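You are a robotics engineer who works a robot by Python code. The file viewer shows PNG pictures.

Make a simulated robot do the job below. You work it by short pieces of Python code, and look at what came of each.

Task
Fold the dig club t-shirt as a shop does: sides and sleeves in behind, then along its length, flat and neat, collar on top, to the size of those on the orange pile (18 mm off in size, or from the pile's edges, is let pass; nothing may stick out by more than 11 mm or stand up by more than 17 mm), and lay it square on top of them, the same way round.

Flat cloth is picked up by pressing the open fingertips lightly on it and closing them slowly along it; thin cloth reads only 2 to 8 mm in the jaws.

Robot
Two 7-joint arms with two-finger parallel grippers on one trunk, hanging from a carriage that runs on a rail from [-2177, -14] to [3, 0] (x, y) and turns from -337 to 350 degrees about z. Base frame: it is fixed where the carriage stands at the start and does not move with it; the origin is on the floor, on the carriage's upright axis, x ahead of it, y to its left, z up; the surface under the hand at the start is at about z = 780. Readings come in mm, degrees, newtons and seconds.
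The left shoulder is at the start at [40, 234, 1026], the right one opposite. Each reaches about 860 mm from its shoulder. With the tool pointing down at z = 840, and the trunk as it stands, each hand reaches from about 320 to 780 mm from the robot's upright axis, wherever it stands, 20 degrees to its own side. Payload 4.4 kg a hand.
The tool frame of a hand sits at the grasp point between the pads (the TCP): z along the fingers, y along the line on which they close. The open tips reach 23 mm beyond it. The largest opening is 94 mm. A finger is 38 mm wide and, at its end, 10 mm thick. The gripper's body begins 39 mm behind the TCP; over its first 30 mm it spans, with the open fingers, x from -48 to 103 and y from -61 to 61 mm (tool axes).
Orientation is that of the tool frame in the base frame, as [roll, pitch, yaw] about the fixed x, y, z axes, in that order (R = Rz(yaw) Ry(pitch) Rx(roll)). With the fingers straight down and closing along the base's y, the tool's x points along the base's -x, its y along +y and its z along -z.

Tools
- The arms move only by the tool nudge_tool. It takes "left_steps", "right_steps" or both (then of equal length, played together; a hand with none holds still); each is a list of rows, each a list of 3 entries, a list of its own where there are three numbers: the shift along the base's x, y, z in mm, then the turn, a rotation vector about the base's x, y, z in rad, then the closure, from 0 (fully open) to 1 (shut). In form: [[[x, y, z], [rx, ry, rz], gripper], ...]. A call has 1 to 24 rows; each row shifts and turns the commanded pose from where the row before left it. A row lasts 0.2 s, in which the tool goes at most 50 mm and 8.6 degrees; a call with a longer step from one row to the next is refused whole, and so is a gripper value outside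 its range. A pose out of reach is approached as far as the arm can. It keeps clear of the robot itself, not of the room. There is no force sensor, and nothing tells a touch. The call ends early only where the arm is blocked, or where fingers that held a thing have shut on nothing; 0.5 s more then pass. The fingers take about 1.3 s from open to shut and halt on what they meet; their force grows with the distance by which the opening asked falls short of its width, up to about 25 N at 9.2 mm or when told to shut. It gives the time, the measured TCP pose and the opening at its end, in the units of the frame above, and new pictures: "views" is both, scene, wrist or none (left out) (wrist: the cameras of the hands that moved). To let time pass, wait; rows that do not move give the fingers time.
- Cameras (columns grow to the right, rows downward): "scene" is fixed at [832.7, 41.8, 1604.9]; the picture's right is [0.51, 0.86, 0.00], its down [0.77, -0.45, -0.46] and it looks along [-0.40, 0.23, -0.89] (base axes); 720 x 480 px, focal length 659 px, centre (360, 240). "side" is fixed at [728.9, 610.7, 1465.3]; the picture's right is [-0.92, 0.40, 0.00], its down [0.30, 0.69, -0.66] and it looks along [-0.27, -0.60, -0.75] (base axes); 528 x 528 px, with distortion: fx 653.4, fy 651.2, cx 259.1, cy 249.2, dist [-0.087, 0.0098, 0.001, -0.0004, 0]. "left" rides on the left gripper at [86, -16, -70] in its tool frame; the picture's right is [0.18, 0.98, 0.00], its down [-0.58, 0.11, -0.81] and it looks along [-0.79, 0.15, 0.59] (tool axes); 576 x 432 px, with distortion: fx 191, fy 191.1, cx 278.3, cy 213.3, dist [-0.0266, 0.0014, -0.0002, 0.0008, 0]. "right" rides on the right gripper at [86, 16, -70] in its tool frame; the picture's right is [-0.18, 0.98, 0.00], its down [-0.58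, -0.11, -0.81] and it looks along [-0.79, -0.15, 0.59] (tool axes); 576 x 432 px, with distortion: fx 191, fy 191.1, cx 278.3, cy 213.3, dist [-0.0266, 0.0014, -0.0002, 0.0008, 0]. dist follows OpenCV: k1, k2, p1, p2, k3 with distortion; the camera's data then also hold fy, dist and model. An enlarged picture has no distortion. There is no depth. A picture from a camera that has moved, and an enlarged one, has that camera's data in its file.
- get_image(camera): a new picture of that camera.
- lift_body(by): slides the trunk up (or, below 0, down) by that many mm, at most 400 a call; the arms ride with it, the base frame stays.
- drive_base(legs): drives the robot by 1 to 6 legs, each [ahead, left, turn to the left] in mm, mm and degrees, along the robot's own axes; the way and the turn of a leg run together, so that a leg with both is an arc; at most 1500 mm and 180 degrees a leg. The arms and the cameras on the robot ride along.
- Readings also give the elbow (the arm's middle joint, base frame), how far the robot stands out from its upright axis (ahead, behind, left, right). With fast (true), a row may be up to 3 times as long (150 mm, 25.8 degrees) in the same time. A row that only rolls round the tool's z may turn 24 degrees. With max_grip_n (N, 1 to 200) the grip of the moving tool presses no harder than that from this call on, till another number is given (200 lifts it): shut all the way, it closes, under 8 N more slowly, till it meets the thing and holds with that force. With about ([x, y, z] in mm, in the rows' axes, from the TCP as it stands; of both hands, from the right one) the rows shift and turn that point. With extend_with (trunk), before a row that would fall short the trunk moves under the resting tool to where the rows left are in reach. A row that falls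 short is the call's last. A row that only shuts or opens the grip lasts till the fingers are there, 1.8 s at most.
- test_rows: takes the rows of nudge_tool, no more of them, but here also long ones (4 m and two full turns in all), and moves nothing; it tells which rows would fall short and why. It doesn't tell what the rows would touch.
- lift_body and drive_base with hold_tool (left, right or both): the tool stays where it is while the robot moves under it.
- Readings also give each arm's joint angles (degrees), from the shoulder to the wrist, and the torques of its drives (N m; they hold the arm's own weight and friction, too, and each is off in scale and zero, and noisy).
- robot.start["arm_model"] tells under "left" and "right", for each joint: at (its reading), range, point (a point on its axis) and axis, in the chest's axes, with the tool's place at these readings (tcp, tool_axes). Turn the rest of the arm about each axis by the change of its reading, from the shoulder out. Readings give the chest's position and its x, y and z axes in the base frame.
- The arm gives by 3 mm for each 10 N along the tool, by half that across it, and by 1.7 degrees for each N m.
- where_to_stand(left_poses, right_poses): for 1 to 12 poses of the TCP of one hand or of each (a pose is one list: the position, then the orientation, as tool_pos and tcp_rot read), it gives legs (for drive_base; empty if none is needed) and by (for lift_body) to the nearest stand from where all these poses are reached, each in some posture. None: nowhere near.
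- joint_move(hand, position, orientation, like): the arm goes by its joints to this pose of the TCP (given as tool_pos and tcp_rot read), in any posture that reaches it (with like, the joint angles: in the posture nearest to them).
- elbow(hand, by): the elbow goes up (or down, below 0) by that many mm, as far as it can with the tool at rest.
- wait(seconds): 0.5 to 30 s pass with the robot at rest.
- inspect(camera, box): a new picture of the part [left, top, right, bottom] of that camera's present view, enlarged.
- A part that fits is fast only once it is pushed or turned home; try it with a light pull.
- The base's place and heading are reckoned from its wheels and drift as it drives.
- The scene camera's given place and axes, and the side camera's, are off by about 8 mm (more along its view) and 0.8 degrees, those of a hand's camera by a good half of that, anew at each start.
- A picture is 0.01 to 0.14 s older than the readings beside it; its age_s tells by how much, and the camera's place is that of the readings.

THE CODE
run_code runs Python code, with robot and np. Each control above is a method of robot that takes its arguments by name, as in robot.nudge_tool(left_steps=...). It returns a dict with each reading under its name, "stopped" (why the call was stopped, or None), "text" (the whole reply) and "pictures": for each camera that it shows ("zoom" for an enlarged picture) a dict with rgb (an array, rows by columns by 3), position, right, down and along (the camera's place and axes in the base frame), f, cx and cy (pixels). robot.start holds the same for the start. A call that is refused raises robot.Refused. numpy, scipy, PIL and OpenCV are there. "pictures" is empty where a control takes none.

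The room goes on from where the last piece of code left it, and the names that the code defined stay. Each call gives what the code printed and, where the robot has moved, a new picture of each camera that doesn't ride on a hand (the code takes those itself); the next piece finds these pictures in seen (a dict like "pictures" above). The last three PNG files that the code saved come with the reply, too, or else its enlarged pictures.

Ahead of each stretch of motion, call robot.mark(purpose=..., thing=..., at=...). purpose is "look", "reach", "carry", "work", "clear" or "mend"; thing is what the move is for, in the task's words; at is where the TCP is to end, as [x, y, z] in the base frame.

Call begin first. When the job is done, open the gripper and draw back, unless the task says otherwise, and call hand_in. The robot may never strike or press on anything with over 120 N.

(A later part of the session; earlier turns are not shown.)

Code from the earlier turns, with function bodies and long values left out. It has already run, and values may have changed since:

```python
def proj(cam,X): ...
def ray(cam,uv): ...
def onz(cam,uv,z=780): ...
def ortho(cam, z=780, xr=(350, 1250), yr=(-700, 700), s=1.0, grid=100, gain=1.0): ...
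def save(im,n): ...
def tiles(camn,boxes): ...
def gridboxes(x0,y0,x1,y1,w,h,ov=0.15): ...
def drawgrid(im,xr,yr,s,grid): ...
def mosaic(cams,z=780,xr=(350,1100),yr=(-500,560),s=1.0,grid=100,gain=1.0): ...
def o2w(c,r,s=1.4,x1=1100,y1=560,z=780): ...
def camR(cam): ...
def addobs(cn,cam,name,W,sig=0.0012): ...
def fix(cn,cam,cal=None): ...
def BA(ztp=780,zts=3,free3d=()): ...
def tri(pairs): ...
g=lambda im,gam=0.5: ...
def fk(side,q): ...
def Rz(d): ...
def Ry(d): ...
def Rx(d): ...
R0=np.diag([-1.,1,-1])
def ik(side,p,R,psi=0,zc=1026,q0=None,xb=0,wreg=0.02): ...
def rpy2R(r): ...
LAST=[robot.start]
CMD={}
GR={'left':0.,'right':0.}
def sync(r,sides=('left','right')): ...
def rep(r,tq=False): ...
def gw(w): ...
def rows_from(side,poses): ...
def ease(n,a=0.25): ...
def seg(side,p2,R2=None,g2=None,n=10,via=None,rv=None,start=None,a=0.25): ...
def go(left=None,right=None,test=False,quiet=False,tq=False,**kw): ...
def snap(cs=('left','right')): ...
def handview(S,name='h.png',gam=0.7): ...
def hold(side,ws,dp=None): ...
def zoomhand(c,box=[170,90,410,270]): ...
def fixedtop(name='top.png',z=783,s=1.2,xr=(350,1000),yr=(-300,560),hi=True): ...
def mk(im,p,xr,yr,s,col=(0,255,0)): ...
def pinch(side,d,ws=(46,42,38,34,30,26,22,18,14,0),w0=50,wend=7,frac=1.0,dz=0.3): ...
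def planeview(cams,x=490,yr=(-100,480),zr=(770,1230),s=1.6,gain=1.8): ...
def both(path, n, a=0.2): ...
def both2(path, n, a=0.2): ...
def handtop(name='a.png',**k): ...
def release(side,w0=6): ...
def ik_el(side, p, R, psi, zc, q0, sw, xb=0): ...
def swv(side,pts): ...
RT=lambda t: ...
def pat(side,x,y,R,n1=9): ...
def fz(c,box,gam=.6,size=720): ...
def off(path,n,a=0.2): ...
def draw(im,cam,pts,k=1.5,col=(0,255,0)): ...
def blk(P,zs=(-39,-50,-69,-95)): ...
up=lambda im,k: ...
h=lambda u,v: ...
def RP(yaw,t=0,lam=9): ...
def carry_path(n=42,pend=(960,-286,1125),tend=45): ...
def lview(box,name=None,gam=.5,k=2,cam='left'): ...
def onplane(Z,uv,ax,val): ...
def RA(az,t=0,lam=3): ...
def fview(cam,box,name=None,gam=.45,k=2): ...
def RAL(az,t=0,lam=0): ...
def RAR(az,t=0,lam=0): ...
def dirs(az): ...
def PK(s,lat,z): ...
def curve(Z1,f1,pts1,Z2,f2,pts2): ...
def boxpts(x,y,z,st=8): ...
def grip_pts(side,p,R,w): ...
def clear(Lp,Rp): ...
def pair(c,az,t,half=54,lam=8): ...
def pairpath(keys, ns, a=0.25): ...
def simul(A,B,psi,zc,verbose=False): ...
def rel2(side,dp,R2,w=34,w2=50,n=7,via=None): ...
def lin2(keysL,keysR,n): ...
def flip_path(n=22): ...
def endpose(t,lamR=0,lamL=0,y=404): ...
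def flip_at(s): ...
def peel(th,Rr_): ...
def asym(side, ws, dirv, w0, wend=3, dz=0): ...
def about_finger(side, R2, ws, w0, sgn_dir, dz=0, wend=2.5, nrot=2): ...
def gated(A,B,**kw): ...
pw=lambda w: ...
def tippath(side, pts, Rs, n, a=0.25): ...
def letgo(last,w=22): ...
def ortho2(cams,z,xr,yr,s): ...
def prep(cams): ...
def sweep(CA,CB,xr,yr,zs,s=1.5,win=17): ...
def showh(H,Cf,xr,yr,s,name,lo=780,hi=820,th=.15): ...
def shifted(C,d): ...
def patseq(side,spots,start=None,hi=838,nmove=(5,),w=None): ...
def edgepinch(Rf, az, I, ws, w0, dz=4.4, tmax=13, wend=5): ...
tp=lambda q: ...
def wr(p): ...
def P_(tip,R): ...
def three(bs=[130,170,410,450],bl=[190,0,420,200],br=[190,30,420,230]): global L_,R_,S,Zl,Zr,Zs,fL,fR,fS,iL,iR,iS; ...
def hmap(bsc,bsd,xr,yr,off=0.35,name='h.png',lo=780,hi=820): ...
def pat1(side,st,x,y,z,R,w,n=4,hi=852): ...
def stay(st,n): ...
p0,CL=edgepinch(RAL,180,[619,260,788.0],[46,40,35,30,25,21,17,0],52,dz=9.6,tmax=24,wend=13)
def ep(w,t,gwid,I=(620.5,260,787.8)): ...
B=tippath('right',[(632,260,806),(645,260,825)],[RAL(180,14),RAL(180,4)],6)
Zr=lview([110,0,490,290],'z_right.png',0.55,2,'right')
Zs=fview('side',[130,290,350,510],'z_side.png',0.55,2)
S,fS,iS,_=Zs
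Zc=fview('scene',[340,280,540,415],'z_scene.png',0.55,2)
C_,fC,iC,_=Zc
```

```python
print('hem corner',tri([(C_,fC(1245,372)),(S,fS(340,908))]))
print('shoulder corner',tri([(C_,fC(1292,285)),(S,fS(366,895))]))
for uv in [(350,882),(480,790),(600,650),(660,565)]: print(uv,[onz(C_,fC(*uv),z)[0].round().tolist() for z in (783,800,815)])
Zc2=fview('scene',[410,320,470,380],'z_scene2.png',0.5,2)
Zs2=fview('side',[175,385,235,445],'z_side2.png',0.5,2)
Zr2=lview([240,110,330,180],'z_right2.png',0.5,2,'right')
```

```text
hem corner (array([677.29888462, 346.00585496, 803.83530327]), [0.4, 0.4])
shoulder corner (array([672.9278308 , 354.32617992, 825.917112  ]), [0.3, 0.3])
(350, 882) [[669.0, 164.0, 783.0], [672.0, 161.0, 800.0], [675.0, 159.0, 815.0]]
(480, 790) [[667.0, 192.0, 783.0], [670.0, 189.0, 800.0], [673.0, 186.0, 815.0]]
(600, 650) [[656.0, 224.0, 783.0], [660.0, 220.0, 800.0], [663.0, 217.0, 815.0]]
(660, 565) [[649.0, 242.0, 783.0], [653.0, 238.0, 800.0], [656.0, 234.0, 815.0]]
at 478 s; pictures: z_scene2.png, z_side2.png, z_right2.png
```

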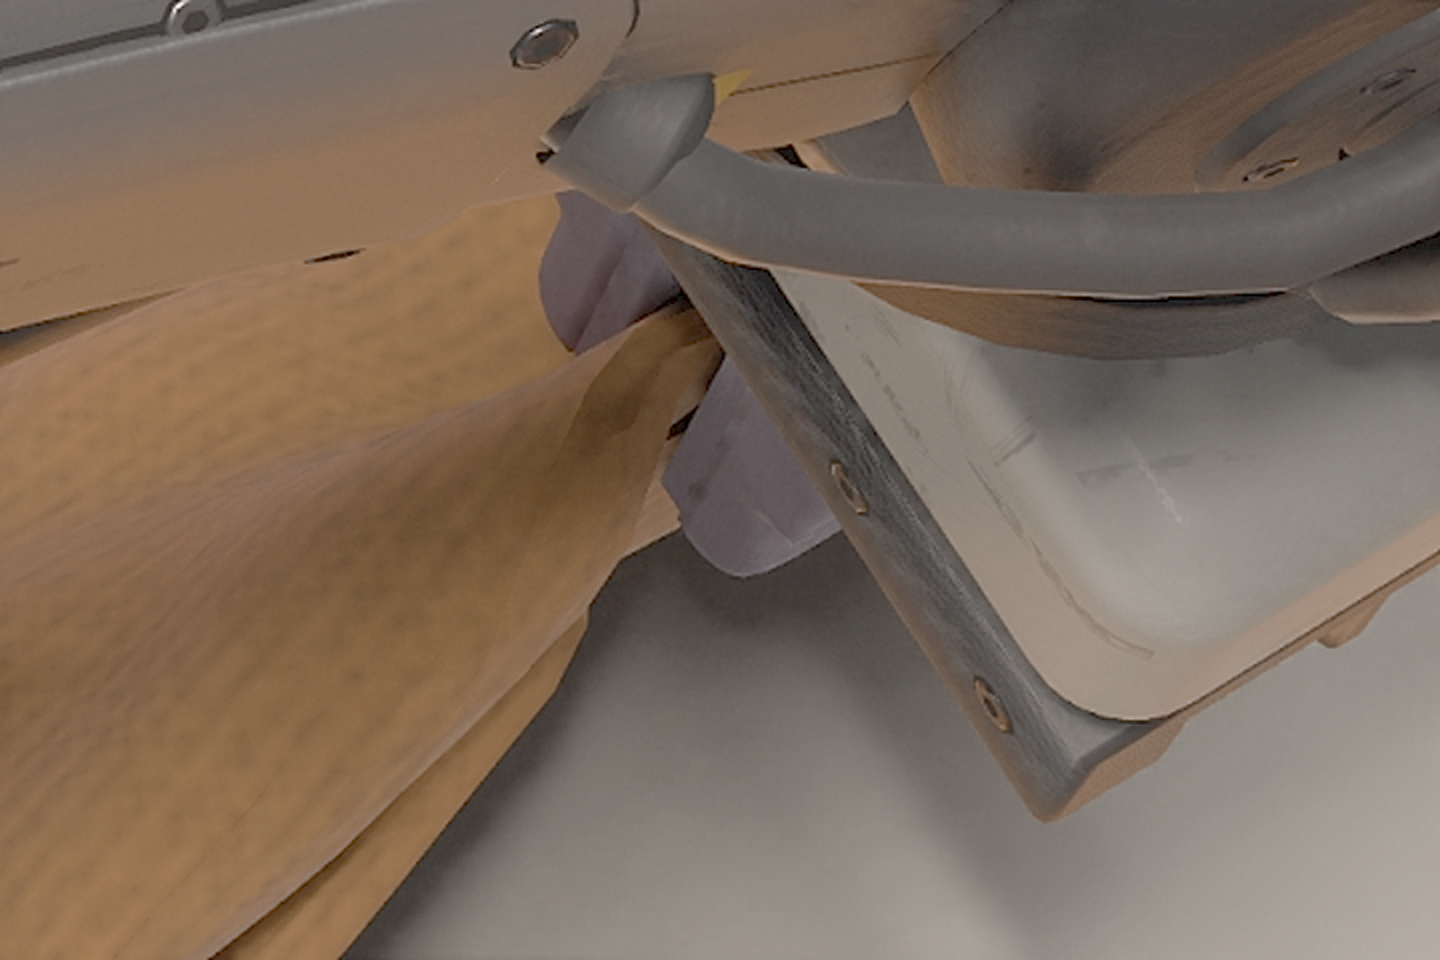

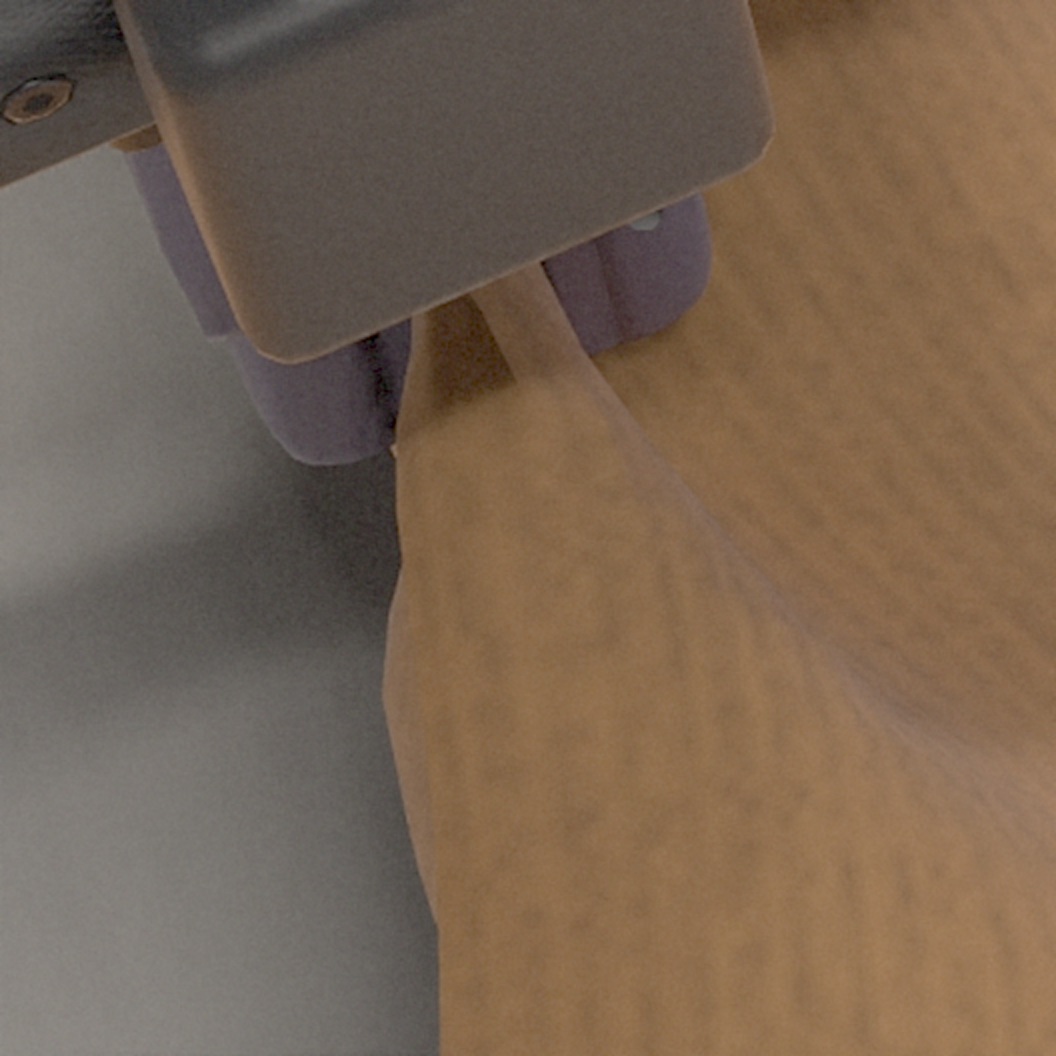

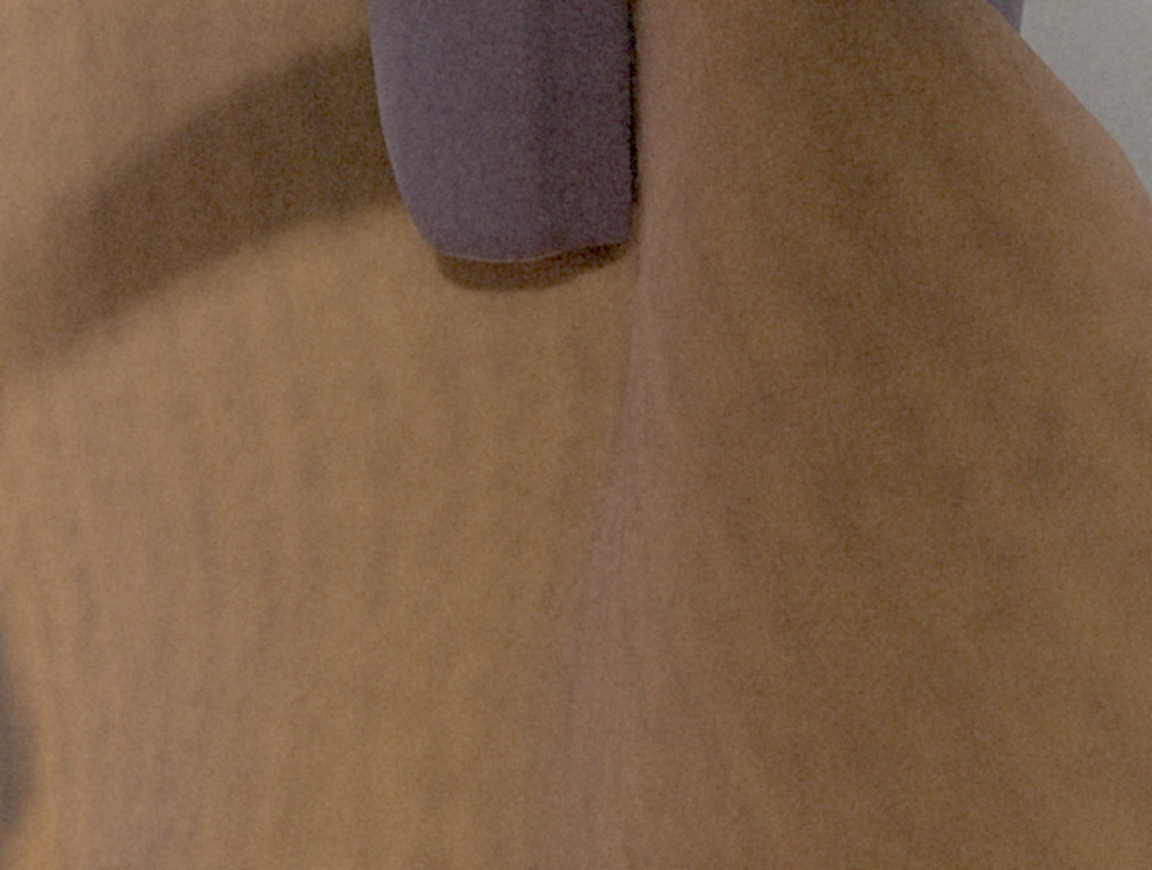

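```python
def dragpose(s,Le=110,Rr=225,Xf=876,y0=260,x0=645):
    # s: distance travelled by the trailing 'axle' point
    st=Xf-Rr-(x0-Le)
    if s<st: th=0; ax=np.array([x0-Le+s,y0])
    elif s<st+Rr*np.pi/2: th=(s-st)/Rr; ax=np.array([Xf-Rr+Rr*np.sin(th),y0-Rr+Rr*np.cos(th)])
    else: th=np.pi/2; ax=np.array([Xf,y0-Rr-(s-st-Rr*np.pi/2)])
    return ax+Le*np.array([np.cos(th),-np.sin(th)]),np.degrees(th)
ss=np.linspace(0,470,200); PP=np.array([np.r_[dragpose(s)[0],dragpose(s)[1]] for s in ss])
from scipy.ndimage import gaussian_filter1d
def smooth_end(a,k=9):
    ext=np.concatenate([2*a[0]-a[40:0:-1],a,a[-1]+(a[-1]-a[-2])*np.arange(1,41)[:,None]*np.array([0,1,0])]); return gaussian_filter1d(ext,k,axis=0)[40:-40]
PP=smooth_end(PP)
dd=np.r_[0,np.cumsum(np.linalg.norm(np.diff(PP[:,:2],axis=0),axis=1))]
def dragrow(d):
    x,y,th=[np.interp(d,dd,PP[:,i]) for i in range(3)]; u=d/dd[-1]
    t=np.interp(u,[0,.2,.45,.7,1],[4,2,-7,-5,3]); lam=np.interp(u,[0,.45,.75,1],[0,0,4,2])
    R=Ry(-lam)@RAL(180-th,t); z=np.interp(u,[0,.3,.75,1],[825,820,822,845])
    return (np.array([x,y,z])-R[:,2]*23,R,1.0)
print(dd[-1])
aL=(*CMD['left'],GR['left'])
rows=[dragrow(d) for d in np.linspace(0,dd[-1],11)]
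for b in rows: print(b[0].round(),b[1][:,2].round(2),end=' | ')
print()
o=simul([aL]*len(rows),rows,51.2,1053,True)
ql=np.array(LAST[0]['left_joint angles'])
for p in [(496,80,960),(480,110,950),(470,130,950),(500,130,930),(450,100,950),(520,150,950)]:
    for pit in (-52,-65):
        Rl=Rz(-47)@Ry(pit)@R0
        q,e,pts=ik('left',p,Rl,51.2,1053,ql); print(p,pit,q.round().astype(int),round(e,1),Rl[:,2].round(2),Rl[:,0].round(2))
```

```text
505.32020993215593
[647. 260. 848.] [-0.07  0.   -1.  ] | [697. 260. 846.] [-0.05  0.   -1.  ] | [747. 258. 845.] [-0.03  0.   -1.  ] | [792. 240. 843.] [ 0.03 -0.   -1.  ] | [829. 208. 843.] [ 0.09 -0.03 -1.  ] | [860. 169. 844.] [ 0.11 -0.06 -0.99] | [882. 124. 844.] [ 0.11 -0.07 -0.99] | [895.  75. 845.] [ 0.11 -0.07 -0.99] | [898.  24. 850.] [ 0.08 -0.04 -1.  ] | [892. -27. 859.] [ 0.05  0.01 -1.  ] | [879. -77. 868.] [ 0.03  0.05 -1.  ] | 
0 [352. 372. 905.] [ 90  16 -89  94  91 -79  17] 0.0 [  17.  511. 1054.] | [647. 260. 848.] [ 101   44 -117   77  107  -74  -11] 0.0 [ 574.  -44. 1095.]
1 [352. 372. 905.] [ 90  16 -89  94  91 -79  17] 0.0 [  17.  511. 1054.] | [697. 260. 846.] [  99   42 -116   65  108  -76  -20] 0.0 [ 572.  -29. 1085.]
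2 [352. 372. 905.] [ 90  16 -89  94  91 -79  17] 0.0 [  17.  511. 1054.] | [747. 258. 845.] [  96   38 -115   49  109  -78  -30] 0.0 [ 566.   -2. 1071.]
3 [352. 372. 905.] [ 90  16 -89  94  91 -79  17] 0.0 [  17.  511. 1054.] | [792. 240. 843.] [  94   36 -115   38  109  -78  -30] 0.0 [ 561.   11. 1060.]
4 [352. 372. 905.] [ 90  16 -89  94  91 -79  17] 0.0 [  17.  511. 1054.] | [829. 208. 843.] [  92   35 -116   30  108  -77  -26] 0.0 [ 560.   14. 1052.]
5 [352. 372. 905.] [ 90  16 -89  94  91 -79  17] 0.0 [  17.  511. 1054.] | [860. 169. 844.] [  90   34 -117   19  109  -78  -23] 0.0 [ 557.   21. 1038.]
6 [352. 372. 905.] [ 90  16 -89  94  91 -79  17] 0.0 [  17.  511. 1054.] | [882. 124. 844.] [  88   35 -116   10  110  -79  -20] 1.4 [ 558.   18. 1027.]
7 [352. 372. 905.] [ 90  16 -89  94  91 -79  17] 0.0 [  17.  511. 1054.] | [895.  75. 845.] [  86   36 -115    4  111  -81  -15] 0.3 [ 561.    9. 1019.]
8 [352. 372. 905.] [ 90  16 -89  94  91 -79  17] 0.0 [  17.  511. 1054.] | [898.  24. 850.] [  87   41 -114    4  113  -83   -9] 5.2 [ 570.  -20. 1022.]
9 [352. 372. 905.] [ 90  16 -89  94  91 -79  17] 0.0 [  17.  511. 1054.] | [892. -27. 859.] [  87   45 -113    4  115  -87   -2] 13.9 [ 577.  -50. 1027.]
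10 [352. 372. 905.] [ 90  16 -89  94  91 -79  17] 0.0 [  17.  511. 1054.] | [879. -77. 868.] [  88   50 -113    4  117  -91    2] 25.4 [ 581.  -81. 1032.]
(496, 80, 960) -52 [ 82 -14 -81  83  83 -48  -3] 0.0 [ 0.54 -0.58 -0.62] [-0.42  0.45 -0.79]
(496, 80, 960) -65 [ 75 -11 -79  86  80 -37  -5] 0.0 [ 0.62 -0.66 -0.42] [-0.29  0.31 -0.91]
(480, 110, 950) -52 [ 80  -9 -80  87  83 -49  -5] 0.0 [ 0.54 -0.58 -0.62] [-0.42  0.45 -0.79]
(480, 110, 950) -65 [ 74  -7 -79  90  81 -38  -8] 0.0 [ 0.62 -0.66 -0.42] [-0.29  0.31 -0.91]
(470, 130, 950) -52 [ 80  -6 -80  89  84 -49  -6] 0.0 [ 0.54 -0.58 -0.62] [-0.42  0.45 -0.79]
(470, 130, 950) -65 [ 73  -4 -78  92  82 -39 -10] 0.0 [ 0.62 -0.66 -0.42] [-0.29  0.31 -0.91]
(500, 130, 930) -52 [ 78 -10 -80  81  86 -48 -12] 0.0 [ 0.54 -0.58 -0.62] [-0.42  0.45 -0.79]
(500, 130, 930) -65 [ 71  -7 -78  84  86 -38 -18] 0.0 [ 0.62 -0.66 -0.42] [-0.29  0.31 -0.91]
(450, 100, 950) -52 [ 80  -7 -81  95  79 -49   2] 0.0 [ 0.54 -0.58 -0.62] [-0.42  0.45 -0.79]
(450, 100, 950) -65 [ 74  -4 -80  98  75 -38   0] 0.0 [ 0.62 -0.66 -0.42] [-0.29  0.31 -0.91]
(520, 150, 950) -52 [ 79 -11 -77  75  91 -51 -18] 0.0 [ 0.54 -0.58 -0.62] [-0.42  0.45 -0.79]
(520, 150, 950) -65 [ 73  -9 -74  78  91 -42 -24] 0.0 [ 0.62 -0.66 -0.42] [-0.29  0.31 -0.91]
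at 478 s; pictures: none, as the robot has not moved
```

```python
def mkpath(Le,Rr,Xf=876,extra=10):
    global PP,dd
    st=Xf-Rr-(645-Le)
    ss=np.linspace(0,st+Rr*np.pi/2+extra,200); PP=np.array([np.r_[dragpose(s,Le,Rr,Xf)[0],dragpose(s,Le,Rr,Xf)[1]] for s in ss])
    PP=smooth_end(PP,7); dd=np.r_[0,np.cumsum(np.linalg.norm(np.diff(PP[:,:2],axis=0),axis=1))]
def dragrow(d):
    x,y,th=[np.interp(d,dd,PP[:,i]) for i in range(3)]; u=d/dd[-1]
    t=np.interp(u,[0,.2,.45,.7,1],[4,0,-9,-5,3]); lam=np.interp(u,[0,.3,.55,.8,1],[0,0,4,7,5])
    R=Ry(-lam)@RAL(180-th,t); z=np.interp(u,[0,.3,.7,1],[825,820,822,848])
    return (np.array([x,y,z])-R[:,2]*23,R,1.0)
mkpath(105,240,extra=8); print(dd[-1],PP[-1])
rows=[dragrow(d) for d in np.linspace(0,dd[-1],13)]
o=simul([aL]*len(rows),rows,51.2,1053,True)
fin=[(np.array(p,float),Ry(-l)@RAL(90,0),1.0) for p,l in [((874,-150,920),5),((874,-230,920),6),((874,-300,890),8),((872,-354,868),10)]]
o=simul([aL]*(len(rows)+4),rows+fin,51.2,1053,False); print(o[-5:].round())
```

```text
512.721837675716 [877.39464042 -92.94687393  89.16633051]
0 [352. 372. 905.] [ 90  16 -89  94  91 -79  17] 0.0 [  17.  511. 1054.] | [647. 260. 848.] [ 101   44 -117   77  107  -74  -11] 0.0 [ 574.  -44. 1095.]
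1 [352. 372. 905.] [ 90  16 -89  94  91 -79  17] 0.0 [  17.  511. 1054.] | [689. 260. 847.] [  99   42 -116   68  107  -75  -18] 0.0 [ 572.  -33. 1088.]
2 [352. 372. 905.] [ 90  16 -89  94  91 -79  17] 0.0 [  17.  511. 1054.] | [731. 259. 845.] [  97   40 -116   57  107  -76  -25] 0.0 [ 569.  -15. 1079.]
3 [352. 372. 905.] [ 90  16 -89  94  91 -79  17] 0.0 [  17.  511. 1054.] | [770. 244. 844.] [  96   39 -116   48  107  -76  -25] 0.0 [ 567.   -8. 1071.]
4 [352. 372. 905.] [ 90  16 -89  94  91 -79  17] 0.0 [  17.  511. 1054.] | [803. 220. 843.] [  95   39 -118   43  106  -75  -20] 0.0 [ 568.   -9. 1067.]
5 [352. 372. 905.] [ 90  16 -89  94  91 -79  17] 0.0 [  17.  511. 1054.] | [832. 191. 843.] [  95   40 -120   40  104  -73  -14] 0.0 [ 570.  -16. 1066.]
6 [352. 372. 905.] [ 90  16 -89  94  91 -79  17] 0.0 [  17.  511. 1054.] | [856. 156. 844.] [  95   41 -120   36  104  -73   -9] 0.0 [ 572.  -25. 1062.]
7 [352. 372. 905.] [ 90  16 -89  94  91 -79  17] 0.0 [  17.  511. 1054.] | [875. 118. 844.] [  94   44 -120   33  105  -74   -6] 0.0 [ 575.  -39. 1057.]
8 [352. 372. 905.] [ 90  16 -89  94  91 -79  17] 0.0 [  17.  511. 1054.] | [888.  77. 845.] [  94   47 -120   33  106  -74    0] 0.0 [ 580.  -63. 1058.]
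9 [352. 372. 905.] [ 90  16 -89  94  91 -79  17] 0.0 [  17.  511. 1054.] | [894.  34. 849.] [  96   53 -121   37  106  -73    7] 0.0 [ 583. -101. 1064.]
10 [352. 372. 905.] [ 90  16 -89  94  91 -79  17] 0.0 [  17.  511. 1054.] | [893.  -9. 856.] [  99   60 -121   43  105  -73   15] 0.0 [ 582. -144. 1072.]
11 [352. 372. 905.] [ 90  16 -89  94  91 -79  17] 0.0 [  17.  511. 1054.] | [885. -52. 864.] [ 103   66 -121   48  105  -74   23] 0.0 [ 576. -189. 1076.]
12 [352. 372. 905.] [ 90  16 -89  94  91 -79  17] 0.0 [  17.  511. 1054.] | [875. -94. 871.] [ 107   73 -121   53  103  -75   28] 0.0 [ 564. -232. 1076.]
[[   0.    0. -232.   94.   53.]
 [   0.    0. -262.   94.   53.]
 [   0.    0. -296.   94.   51.]
 [   0.    0. -317.   94.   46.]
 [   0.    0. -327.   94.   40.]]
at 478 s; pictures: none, as the robot has not moved
```

```python
n=14
B=[dragrow(d*0.58*dd[-1]) for d in ease(n,0.3)]
Rview=Rz(-44)@Ry(-58)@R0
A=seg('left',[485,110,945],Rview,gw(90),n=n,via=[390,250,950],a=.3)
print(min(clear(a,b)[0] for a,b in zip(A,B)),min(clear(a,b)[2] for a,b in zip(A,B)))
robot.mark(purpose='carry',thing='folded dig club t-shirt',at=[872,-354,868])
r=gated(A,B)
Zr=lview([60,0,520,345],'z_right.png',0.55,2,'right'); R_,fR,iR,_=Zr
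Zl=lview([110,0,450,255],'z_left.png',0.55,2,'left'); L_,fL,iL,_=Zl
Zs=fview('side',[0,230,280,510],'z_side.png',0.55,2); S,fS,iS,_=Zs
```

```text
220.1 877.4
max step [(np.float64(28.7), np.float64(5.1)), (np.float64(26.6), np.float64(6.5))]
every row is in reach
t 480.8 stopped None base [0.1, 4.1, 51.2] chest [0.1, 0.1, 1052.8] out [690.0, 90.0, 300.0, 650.0]
  left [486.  110.7 945.8] err [1.  0.7 0.8] rerr [-0.  -0.1 -0.1] w 89.9 q [78, -8, -81, 89, 78, -42, -1] elb [133.0, 404.9, 979.0]
  right [874.3 120.2 843.9] err [-0.3  0.5 -0.1] rerr [ 0.1 -0.1  0.1] w 6.7 q [94, 44, -119, 33, 104, -74, -6] elb [576.0, -40.0, 1057.0]
at 481 s; pictures: scene, side, z_right.png, z_left.png, z_side.png
```

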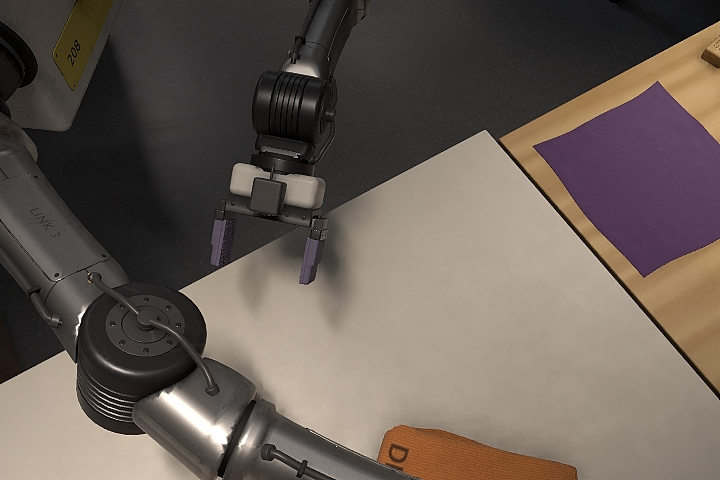

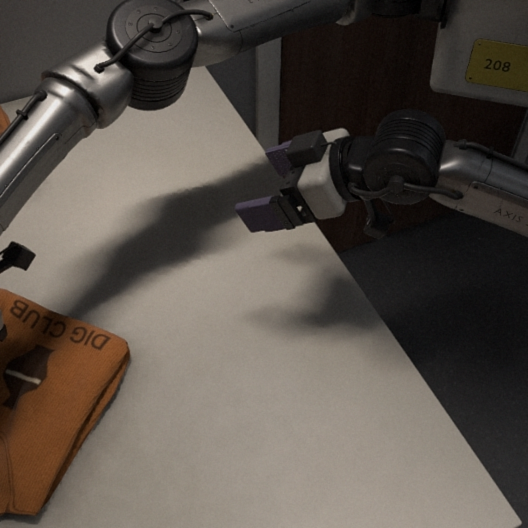

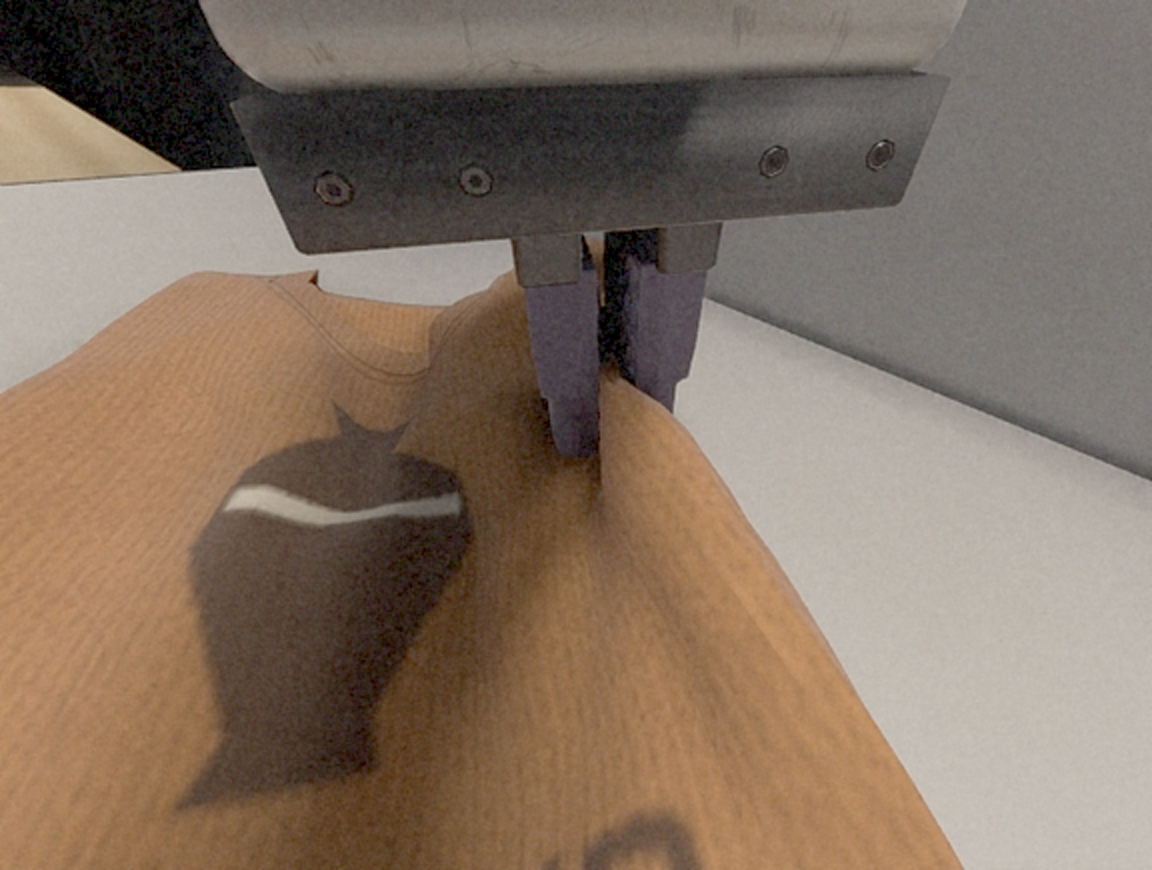

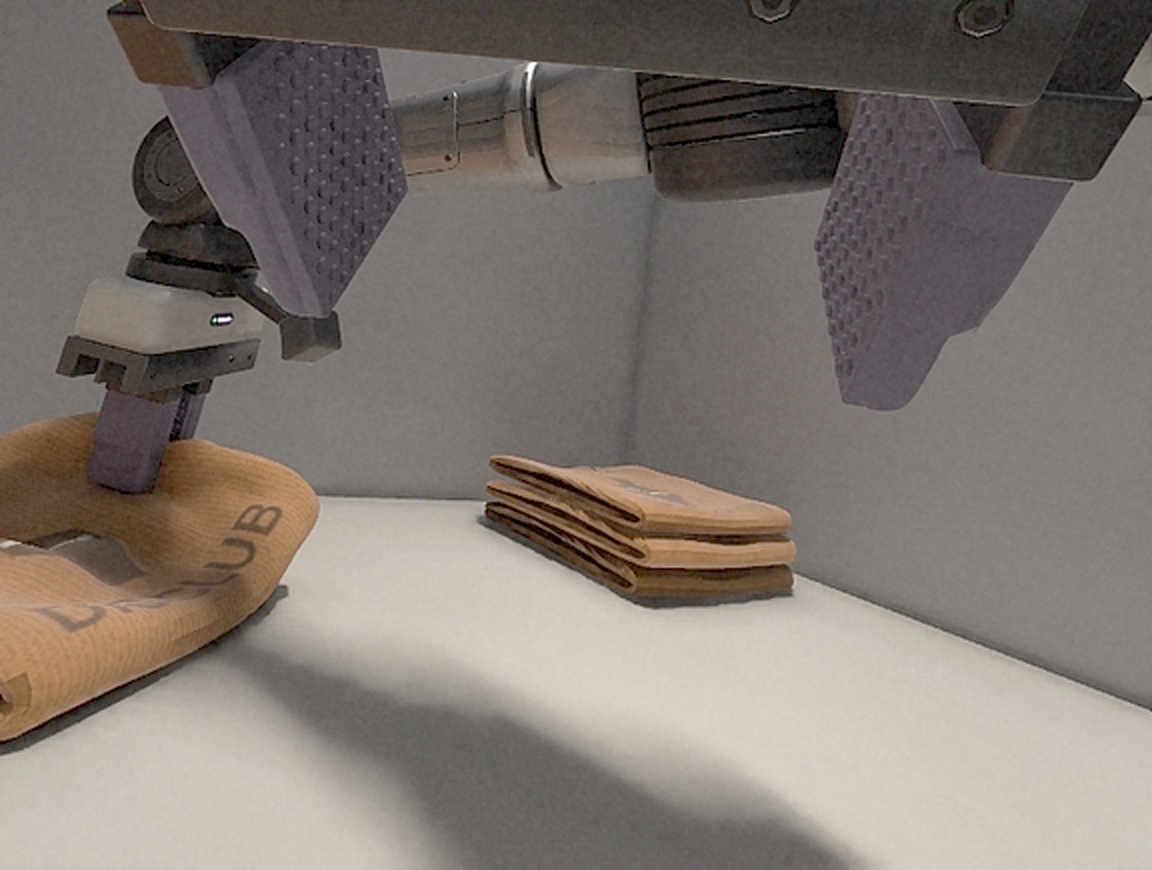

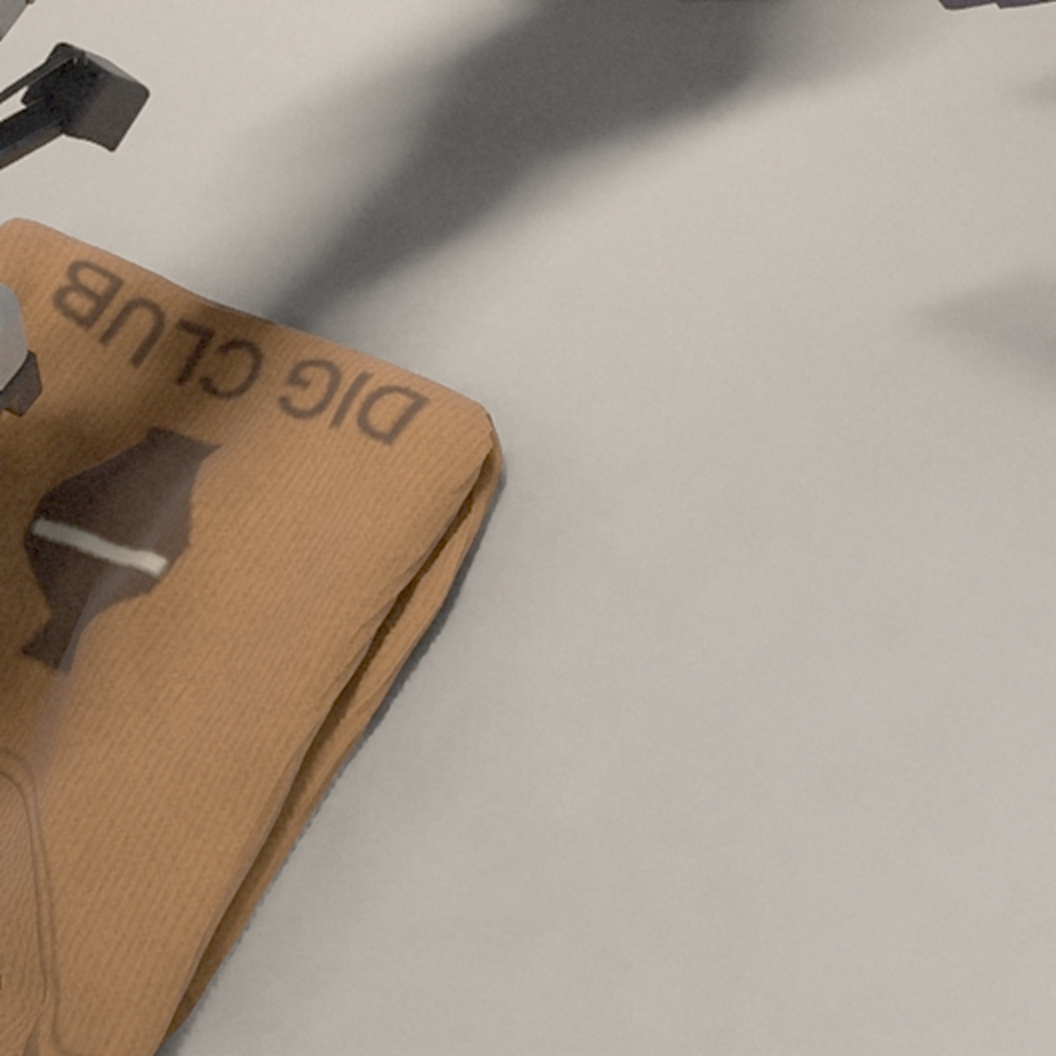

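```python
a=onz(S,fS(503,470),785)[0]; b=onz(S,fS(182,1030),785)[0]; print(a.round(),b.round(),'heading of length axis',np.degrees(np.arctan2(*(b-a)[[1,0]])).round(1),'tool th',np.interp(0.58*dd[-1],dd,PP[:,2]).round(1))
print('fold corners',onz(S,fS(490,415),800)[0].round(),tri([(S,fS(15,222)),(L_,fL(318,505))]))
Zp=lview([200,40,320,130],'z_pile.png',0.55,2,'left'); P1,fP1,iP1,_=Zp
for P in [(758,-187,780),(758,-385,780),(758,-187,838),(758,-385,838),(987,-187,838),(987,-385,838),(1060,-447,780)]: print(P,iL(P).round(),iP1(P).round())
print(L_['position'])
```

```text
[699. 160. 785.] [833. 300. 785.] heading of length axis 46.3 tool th 44.4
fold corners [698. 148. 800.] (array([824.26732057,  24.36975501, 822.40103906]), [0.2, 0.2])
(758, -187, 780) [638. 609.] [569. 574.]
(758, -385, 780) [806. 594.] [1055.  531.]
(758, -187, 838) [648. 512.] [598. 294.]
(758, -385, 838) [808. 516.] [1059.  307.]
(987, -187, 838) [488. 451.] [137. 119.]
(987, -385, 838) [632. 463.] [553. 154.]
(1060, -447, 780) [623. 505.] [527. 273.]
[400.65370244 173.90949676 915.3720761 ]
at 481 s; pictures: z_pile.png
```

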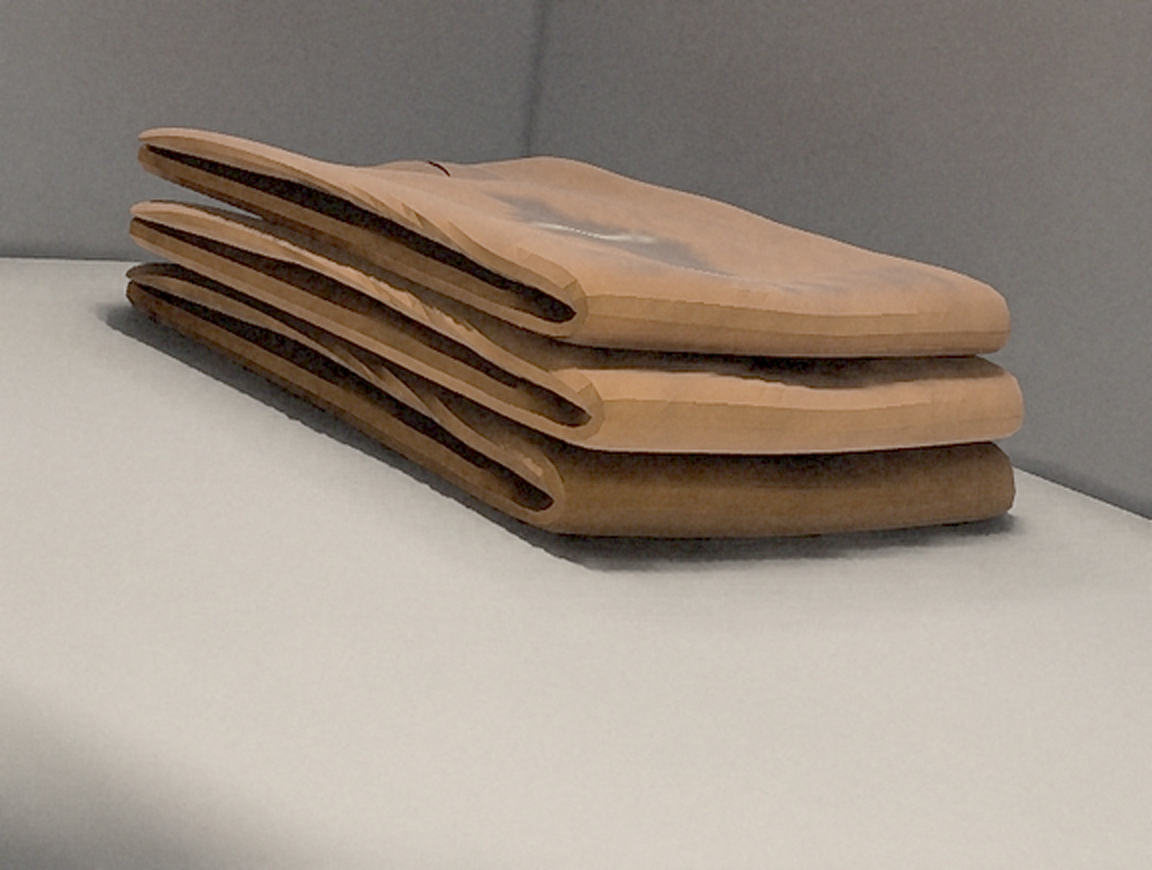

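```python
n=11
B=[dragrow((0.58+0.42*d)*dd[-1]) for d in ease(n,0.3)]
r=gated(None,B)
Zr=lview([20,0,556,400],'z_right.png',0.55,2,'right'); R_,fR,iR,_=Zr
Zl=lview([190,10,410,175],'z_left.png',0.55,2,'left'); L_,fL,iL,_=Zl
Zs=fview('side',[0,90,260,350],'z_side.png',0.55,2); S,fS,iS,_=Zs
```

```text
max step [(np.float64(25.7), np.float64(5.7))]
every row is in reach
t 483.9 stopped None base [0.1, 4.1, 51.2] chest [-0.0, 0.1, 1053.9] out [530.0, 90.0, 300.0, 790.0]
  left [485.6 111.1 945.6] err [0.6 1.1 0.6] rerr [-0.  -0.1 -0.1] w 89.9 q [78, -8, -81, 89, 78, -42, -1] elb [132.0, 405.0, 980.0]
  right [875.6 -94.1 870.9] err [0.2 0.1 0. ] rerr [0.1 0.1 0.1] w 6.6 q [105, 73, -118, 53, 102, -76, 28] elb [564.0, -232.0, 1074.0]
at 484 s; pictures: scene, side, z_right.png, z_left.png, z_side.png
```

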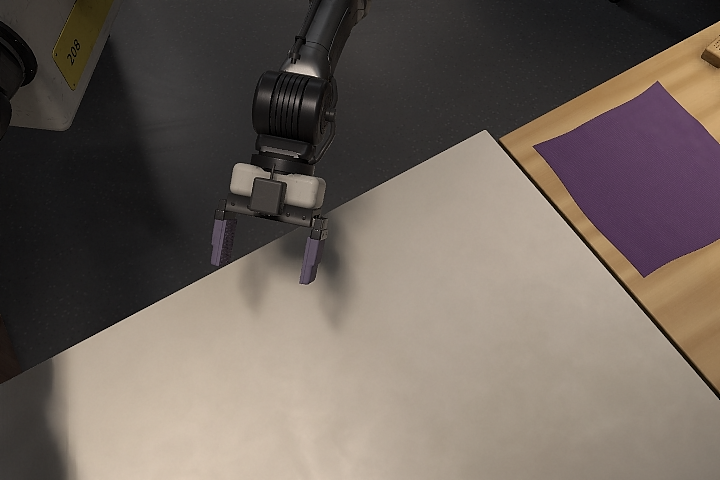

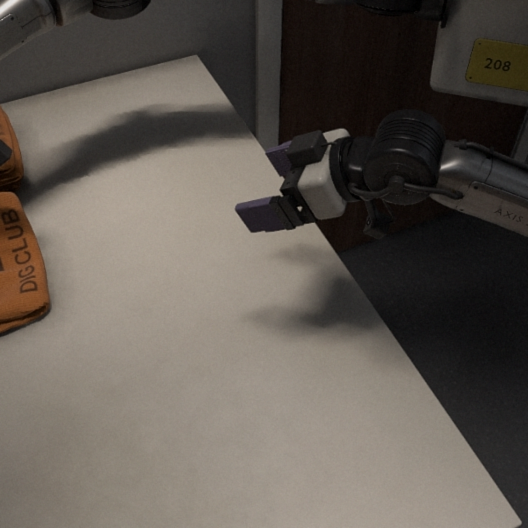

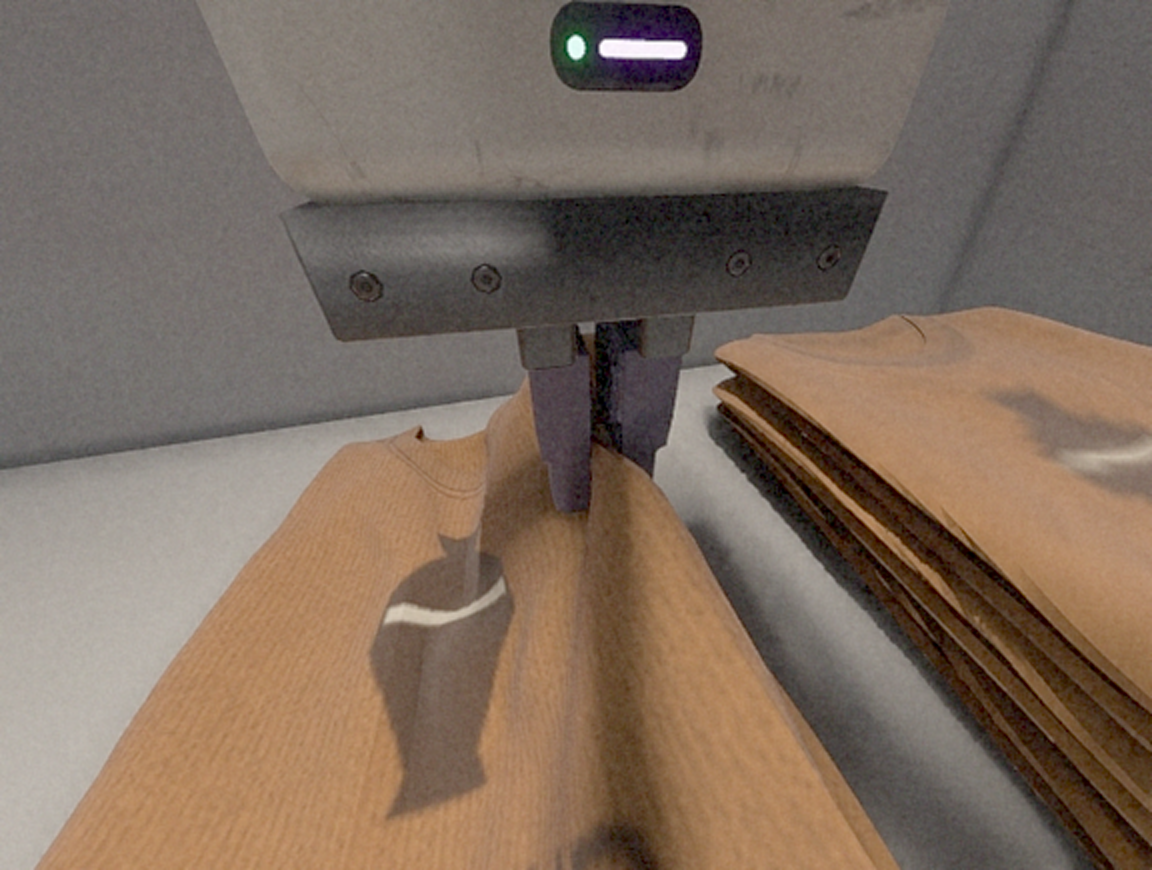

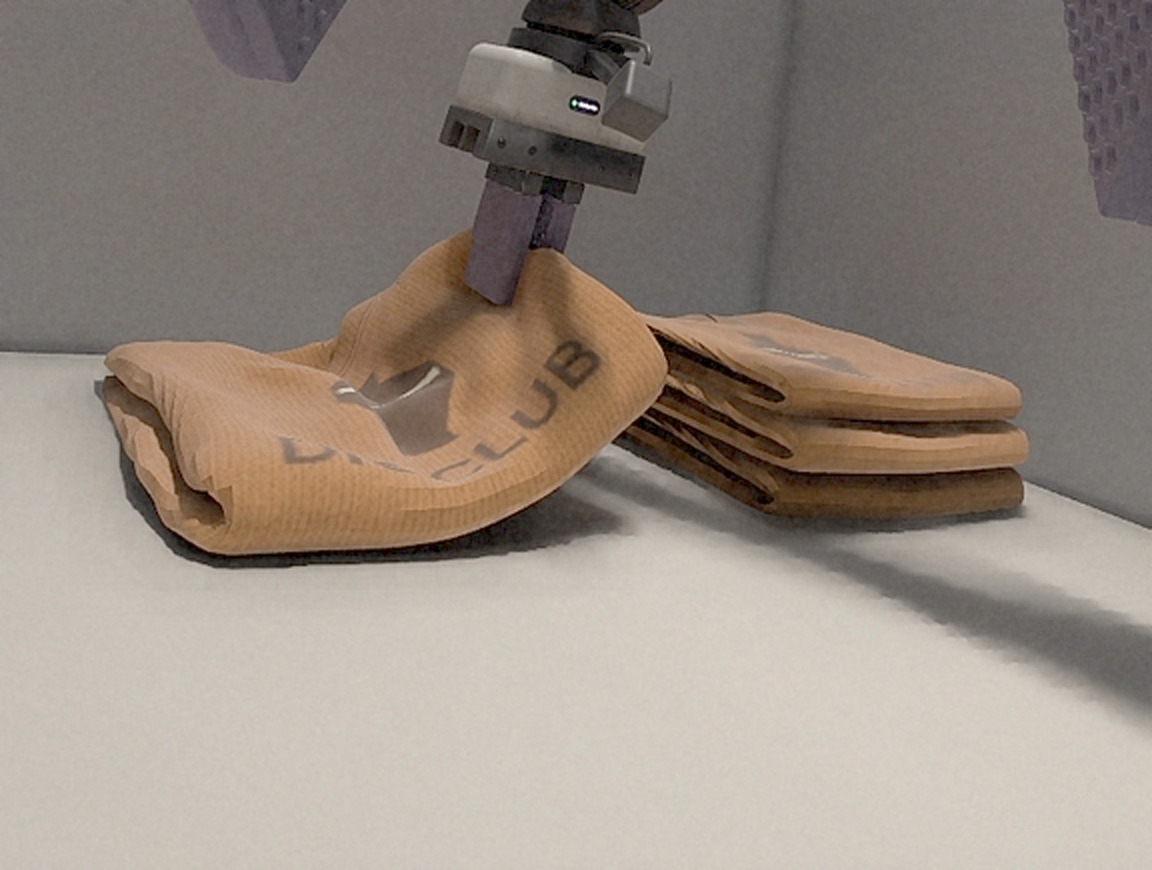

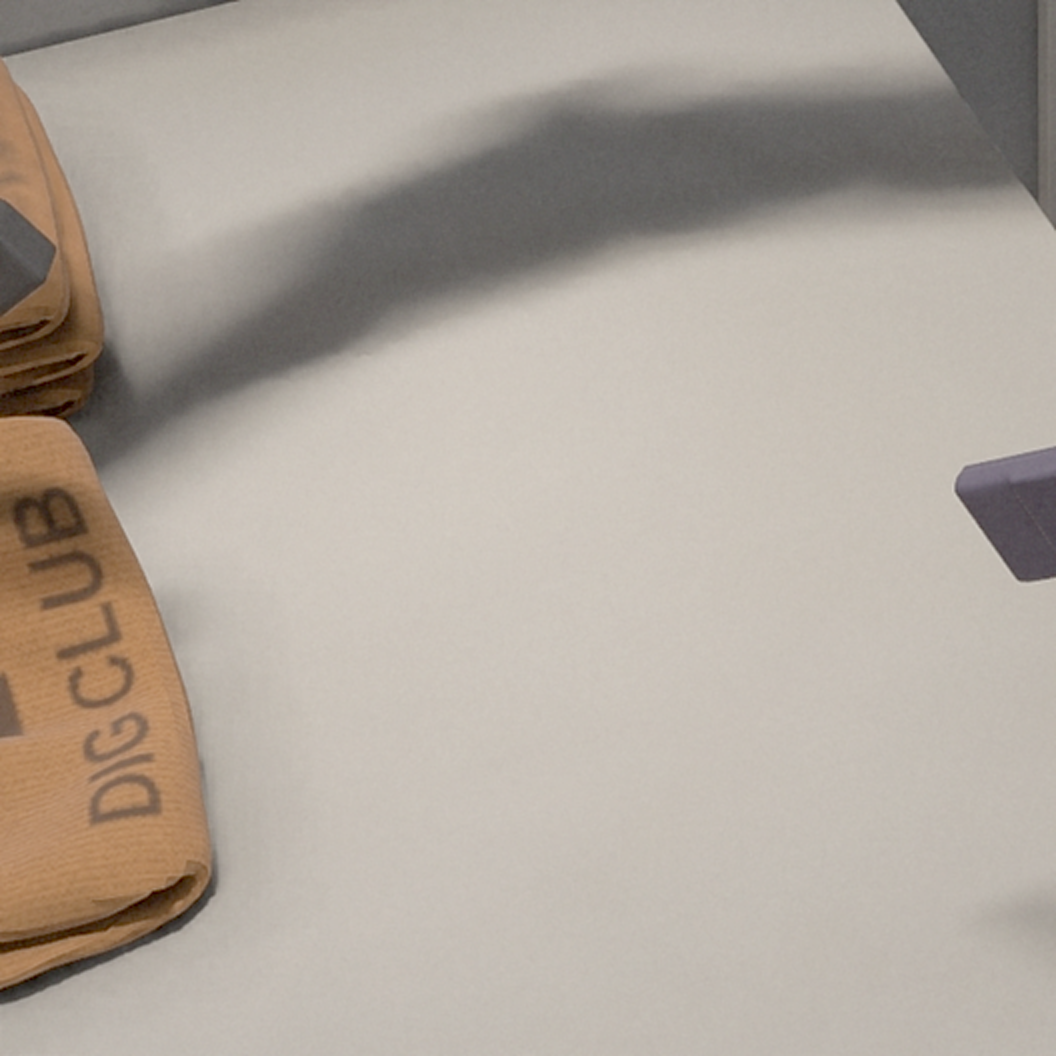

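```python
print('pile top near-left',tri([(S,fS(68,312)),(L_,fL(790,400))]))
print('pile mid near-left',tri([(S,fS(102,350)),(L_,fL(798,445))]))
print('pile bot near-left',tri([(S,fS(92,392)),(L_,fL(780,498))]))
print('pile top near-right',tri([(S,fS(3,62)),(L_,fL(1015,385))]))
print('pile far-left shoulder',tri([(R_,fR(716,353)),(P1,fP1(140,134))]))
print('pile far-right shoulder',tri([(R_,fR(995,308)),(P1,fP1(545,158))]))
print('pile far-right neck',tri([(R_,fR(900,315)),(P1,fP1(432,162))]))
print('packet lead fold corner',tri([(S,fS(62,422)),(L_,fL(662,355))]))
print('packet rear fold corner',tri([(S,fS(208,872)),(L_,fL(232,500))]))
print('packet rear shoulder',tri([(R_,fR(340,448)),(L_,fL(112,350))]))
print('packet fold edge'); curve(S,fS,[(100,490),(150,610),(190,720),(208,830)],L_,fL,[(665,370),(600,435),(540,480),(470,505),(380,515),(300,515),(235,510)])
Zr2=lview([290,100,576,315],'z_right2.png',0.55,2,'right')
Zs2=fview('side',[0,90,110,200],'z_side2.png',0.55,2)
```

```text
pile top near-left (array([ 766.14565956, -192.38089124,  831.02711615]), [0.8, 0.8])
pile mid near-left (array([ 758.53761001, -190.61264253,  813.8944828 ]), [1.3, 1.3])
pile bot near-left (array([ 767.81926595, -193.52138018,  791.65080235]), [0.1, 0.1])
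pile top near-right (array([ 760.82026439, -352.79153091,  838.45472578]), [4.3, 4.3])
pile far-left shoulder (array([ 973.95301619, -181.22338204,  835.08784812]), [0.1, 0.1])
pile far-right shoulder (array([ 976.37744957, -371.07702779,  838.01500187]), [0.5, 0.5])
pile far-right neck (array([1007.20674462, -337.82609879,  828.22910795]), [1.0, 1.0])
packet lead fold corner (array([ 776.71636705, -121.09585402,  844.1164753 ]), [0.6, 0.6])
packet rear fold corner (array([773.75277743,  48.89540287, 796.5195596 ]), [2.1, 2.1])
packet rear shoulder (array([991.77152531,  52.12704865, 795.59329299]), [0.7, 0.7])
packet fold edge
(100, 490) [628. 407.] [ 772. -104.  825.] [0.6, 0.6]
(150, 610) [535. 482.] [769. -63. 801.] [0.2, 0.2]
(190, 720) [419. 511.] [766. -16. 794.] [0.2, 0.2]
(208, 830) [277. 513.] [770.  33. 794.] [0.2, 0.2]
at 484 s; pictures: z_right2.png, z_side2.png
```

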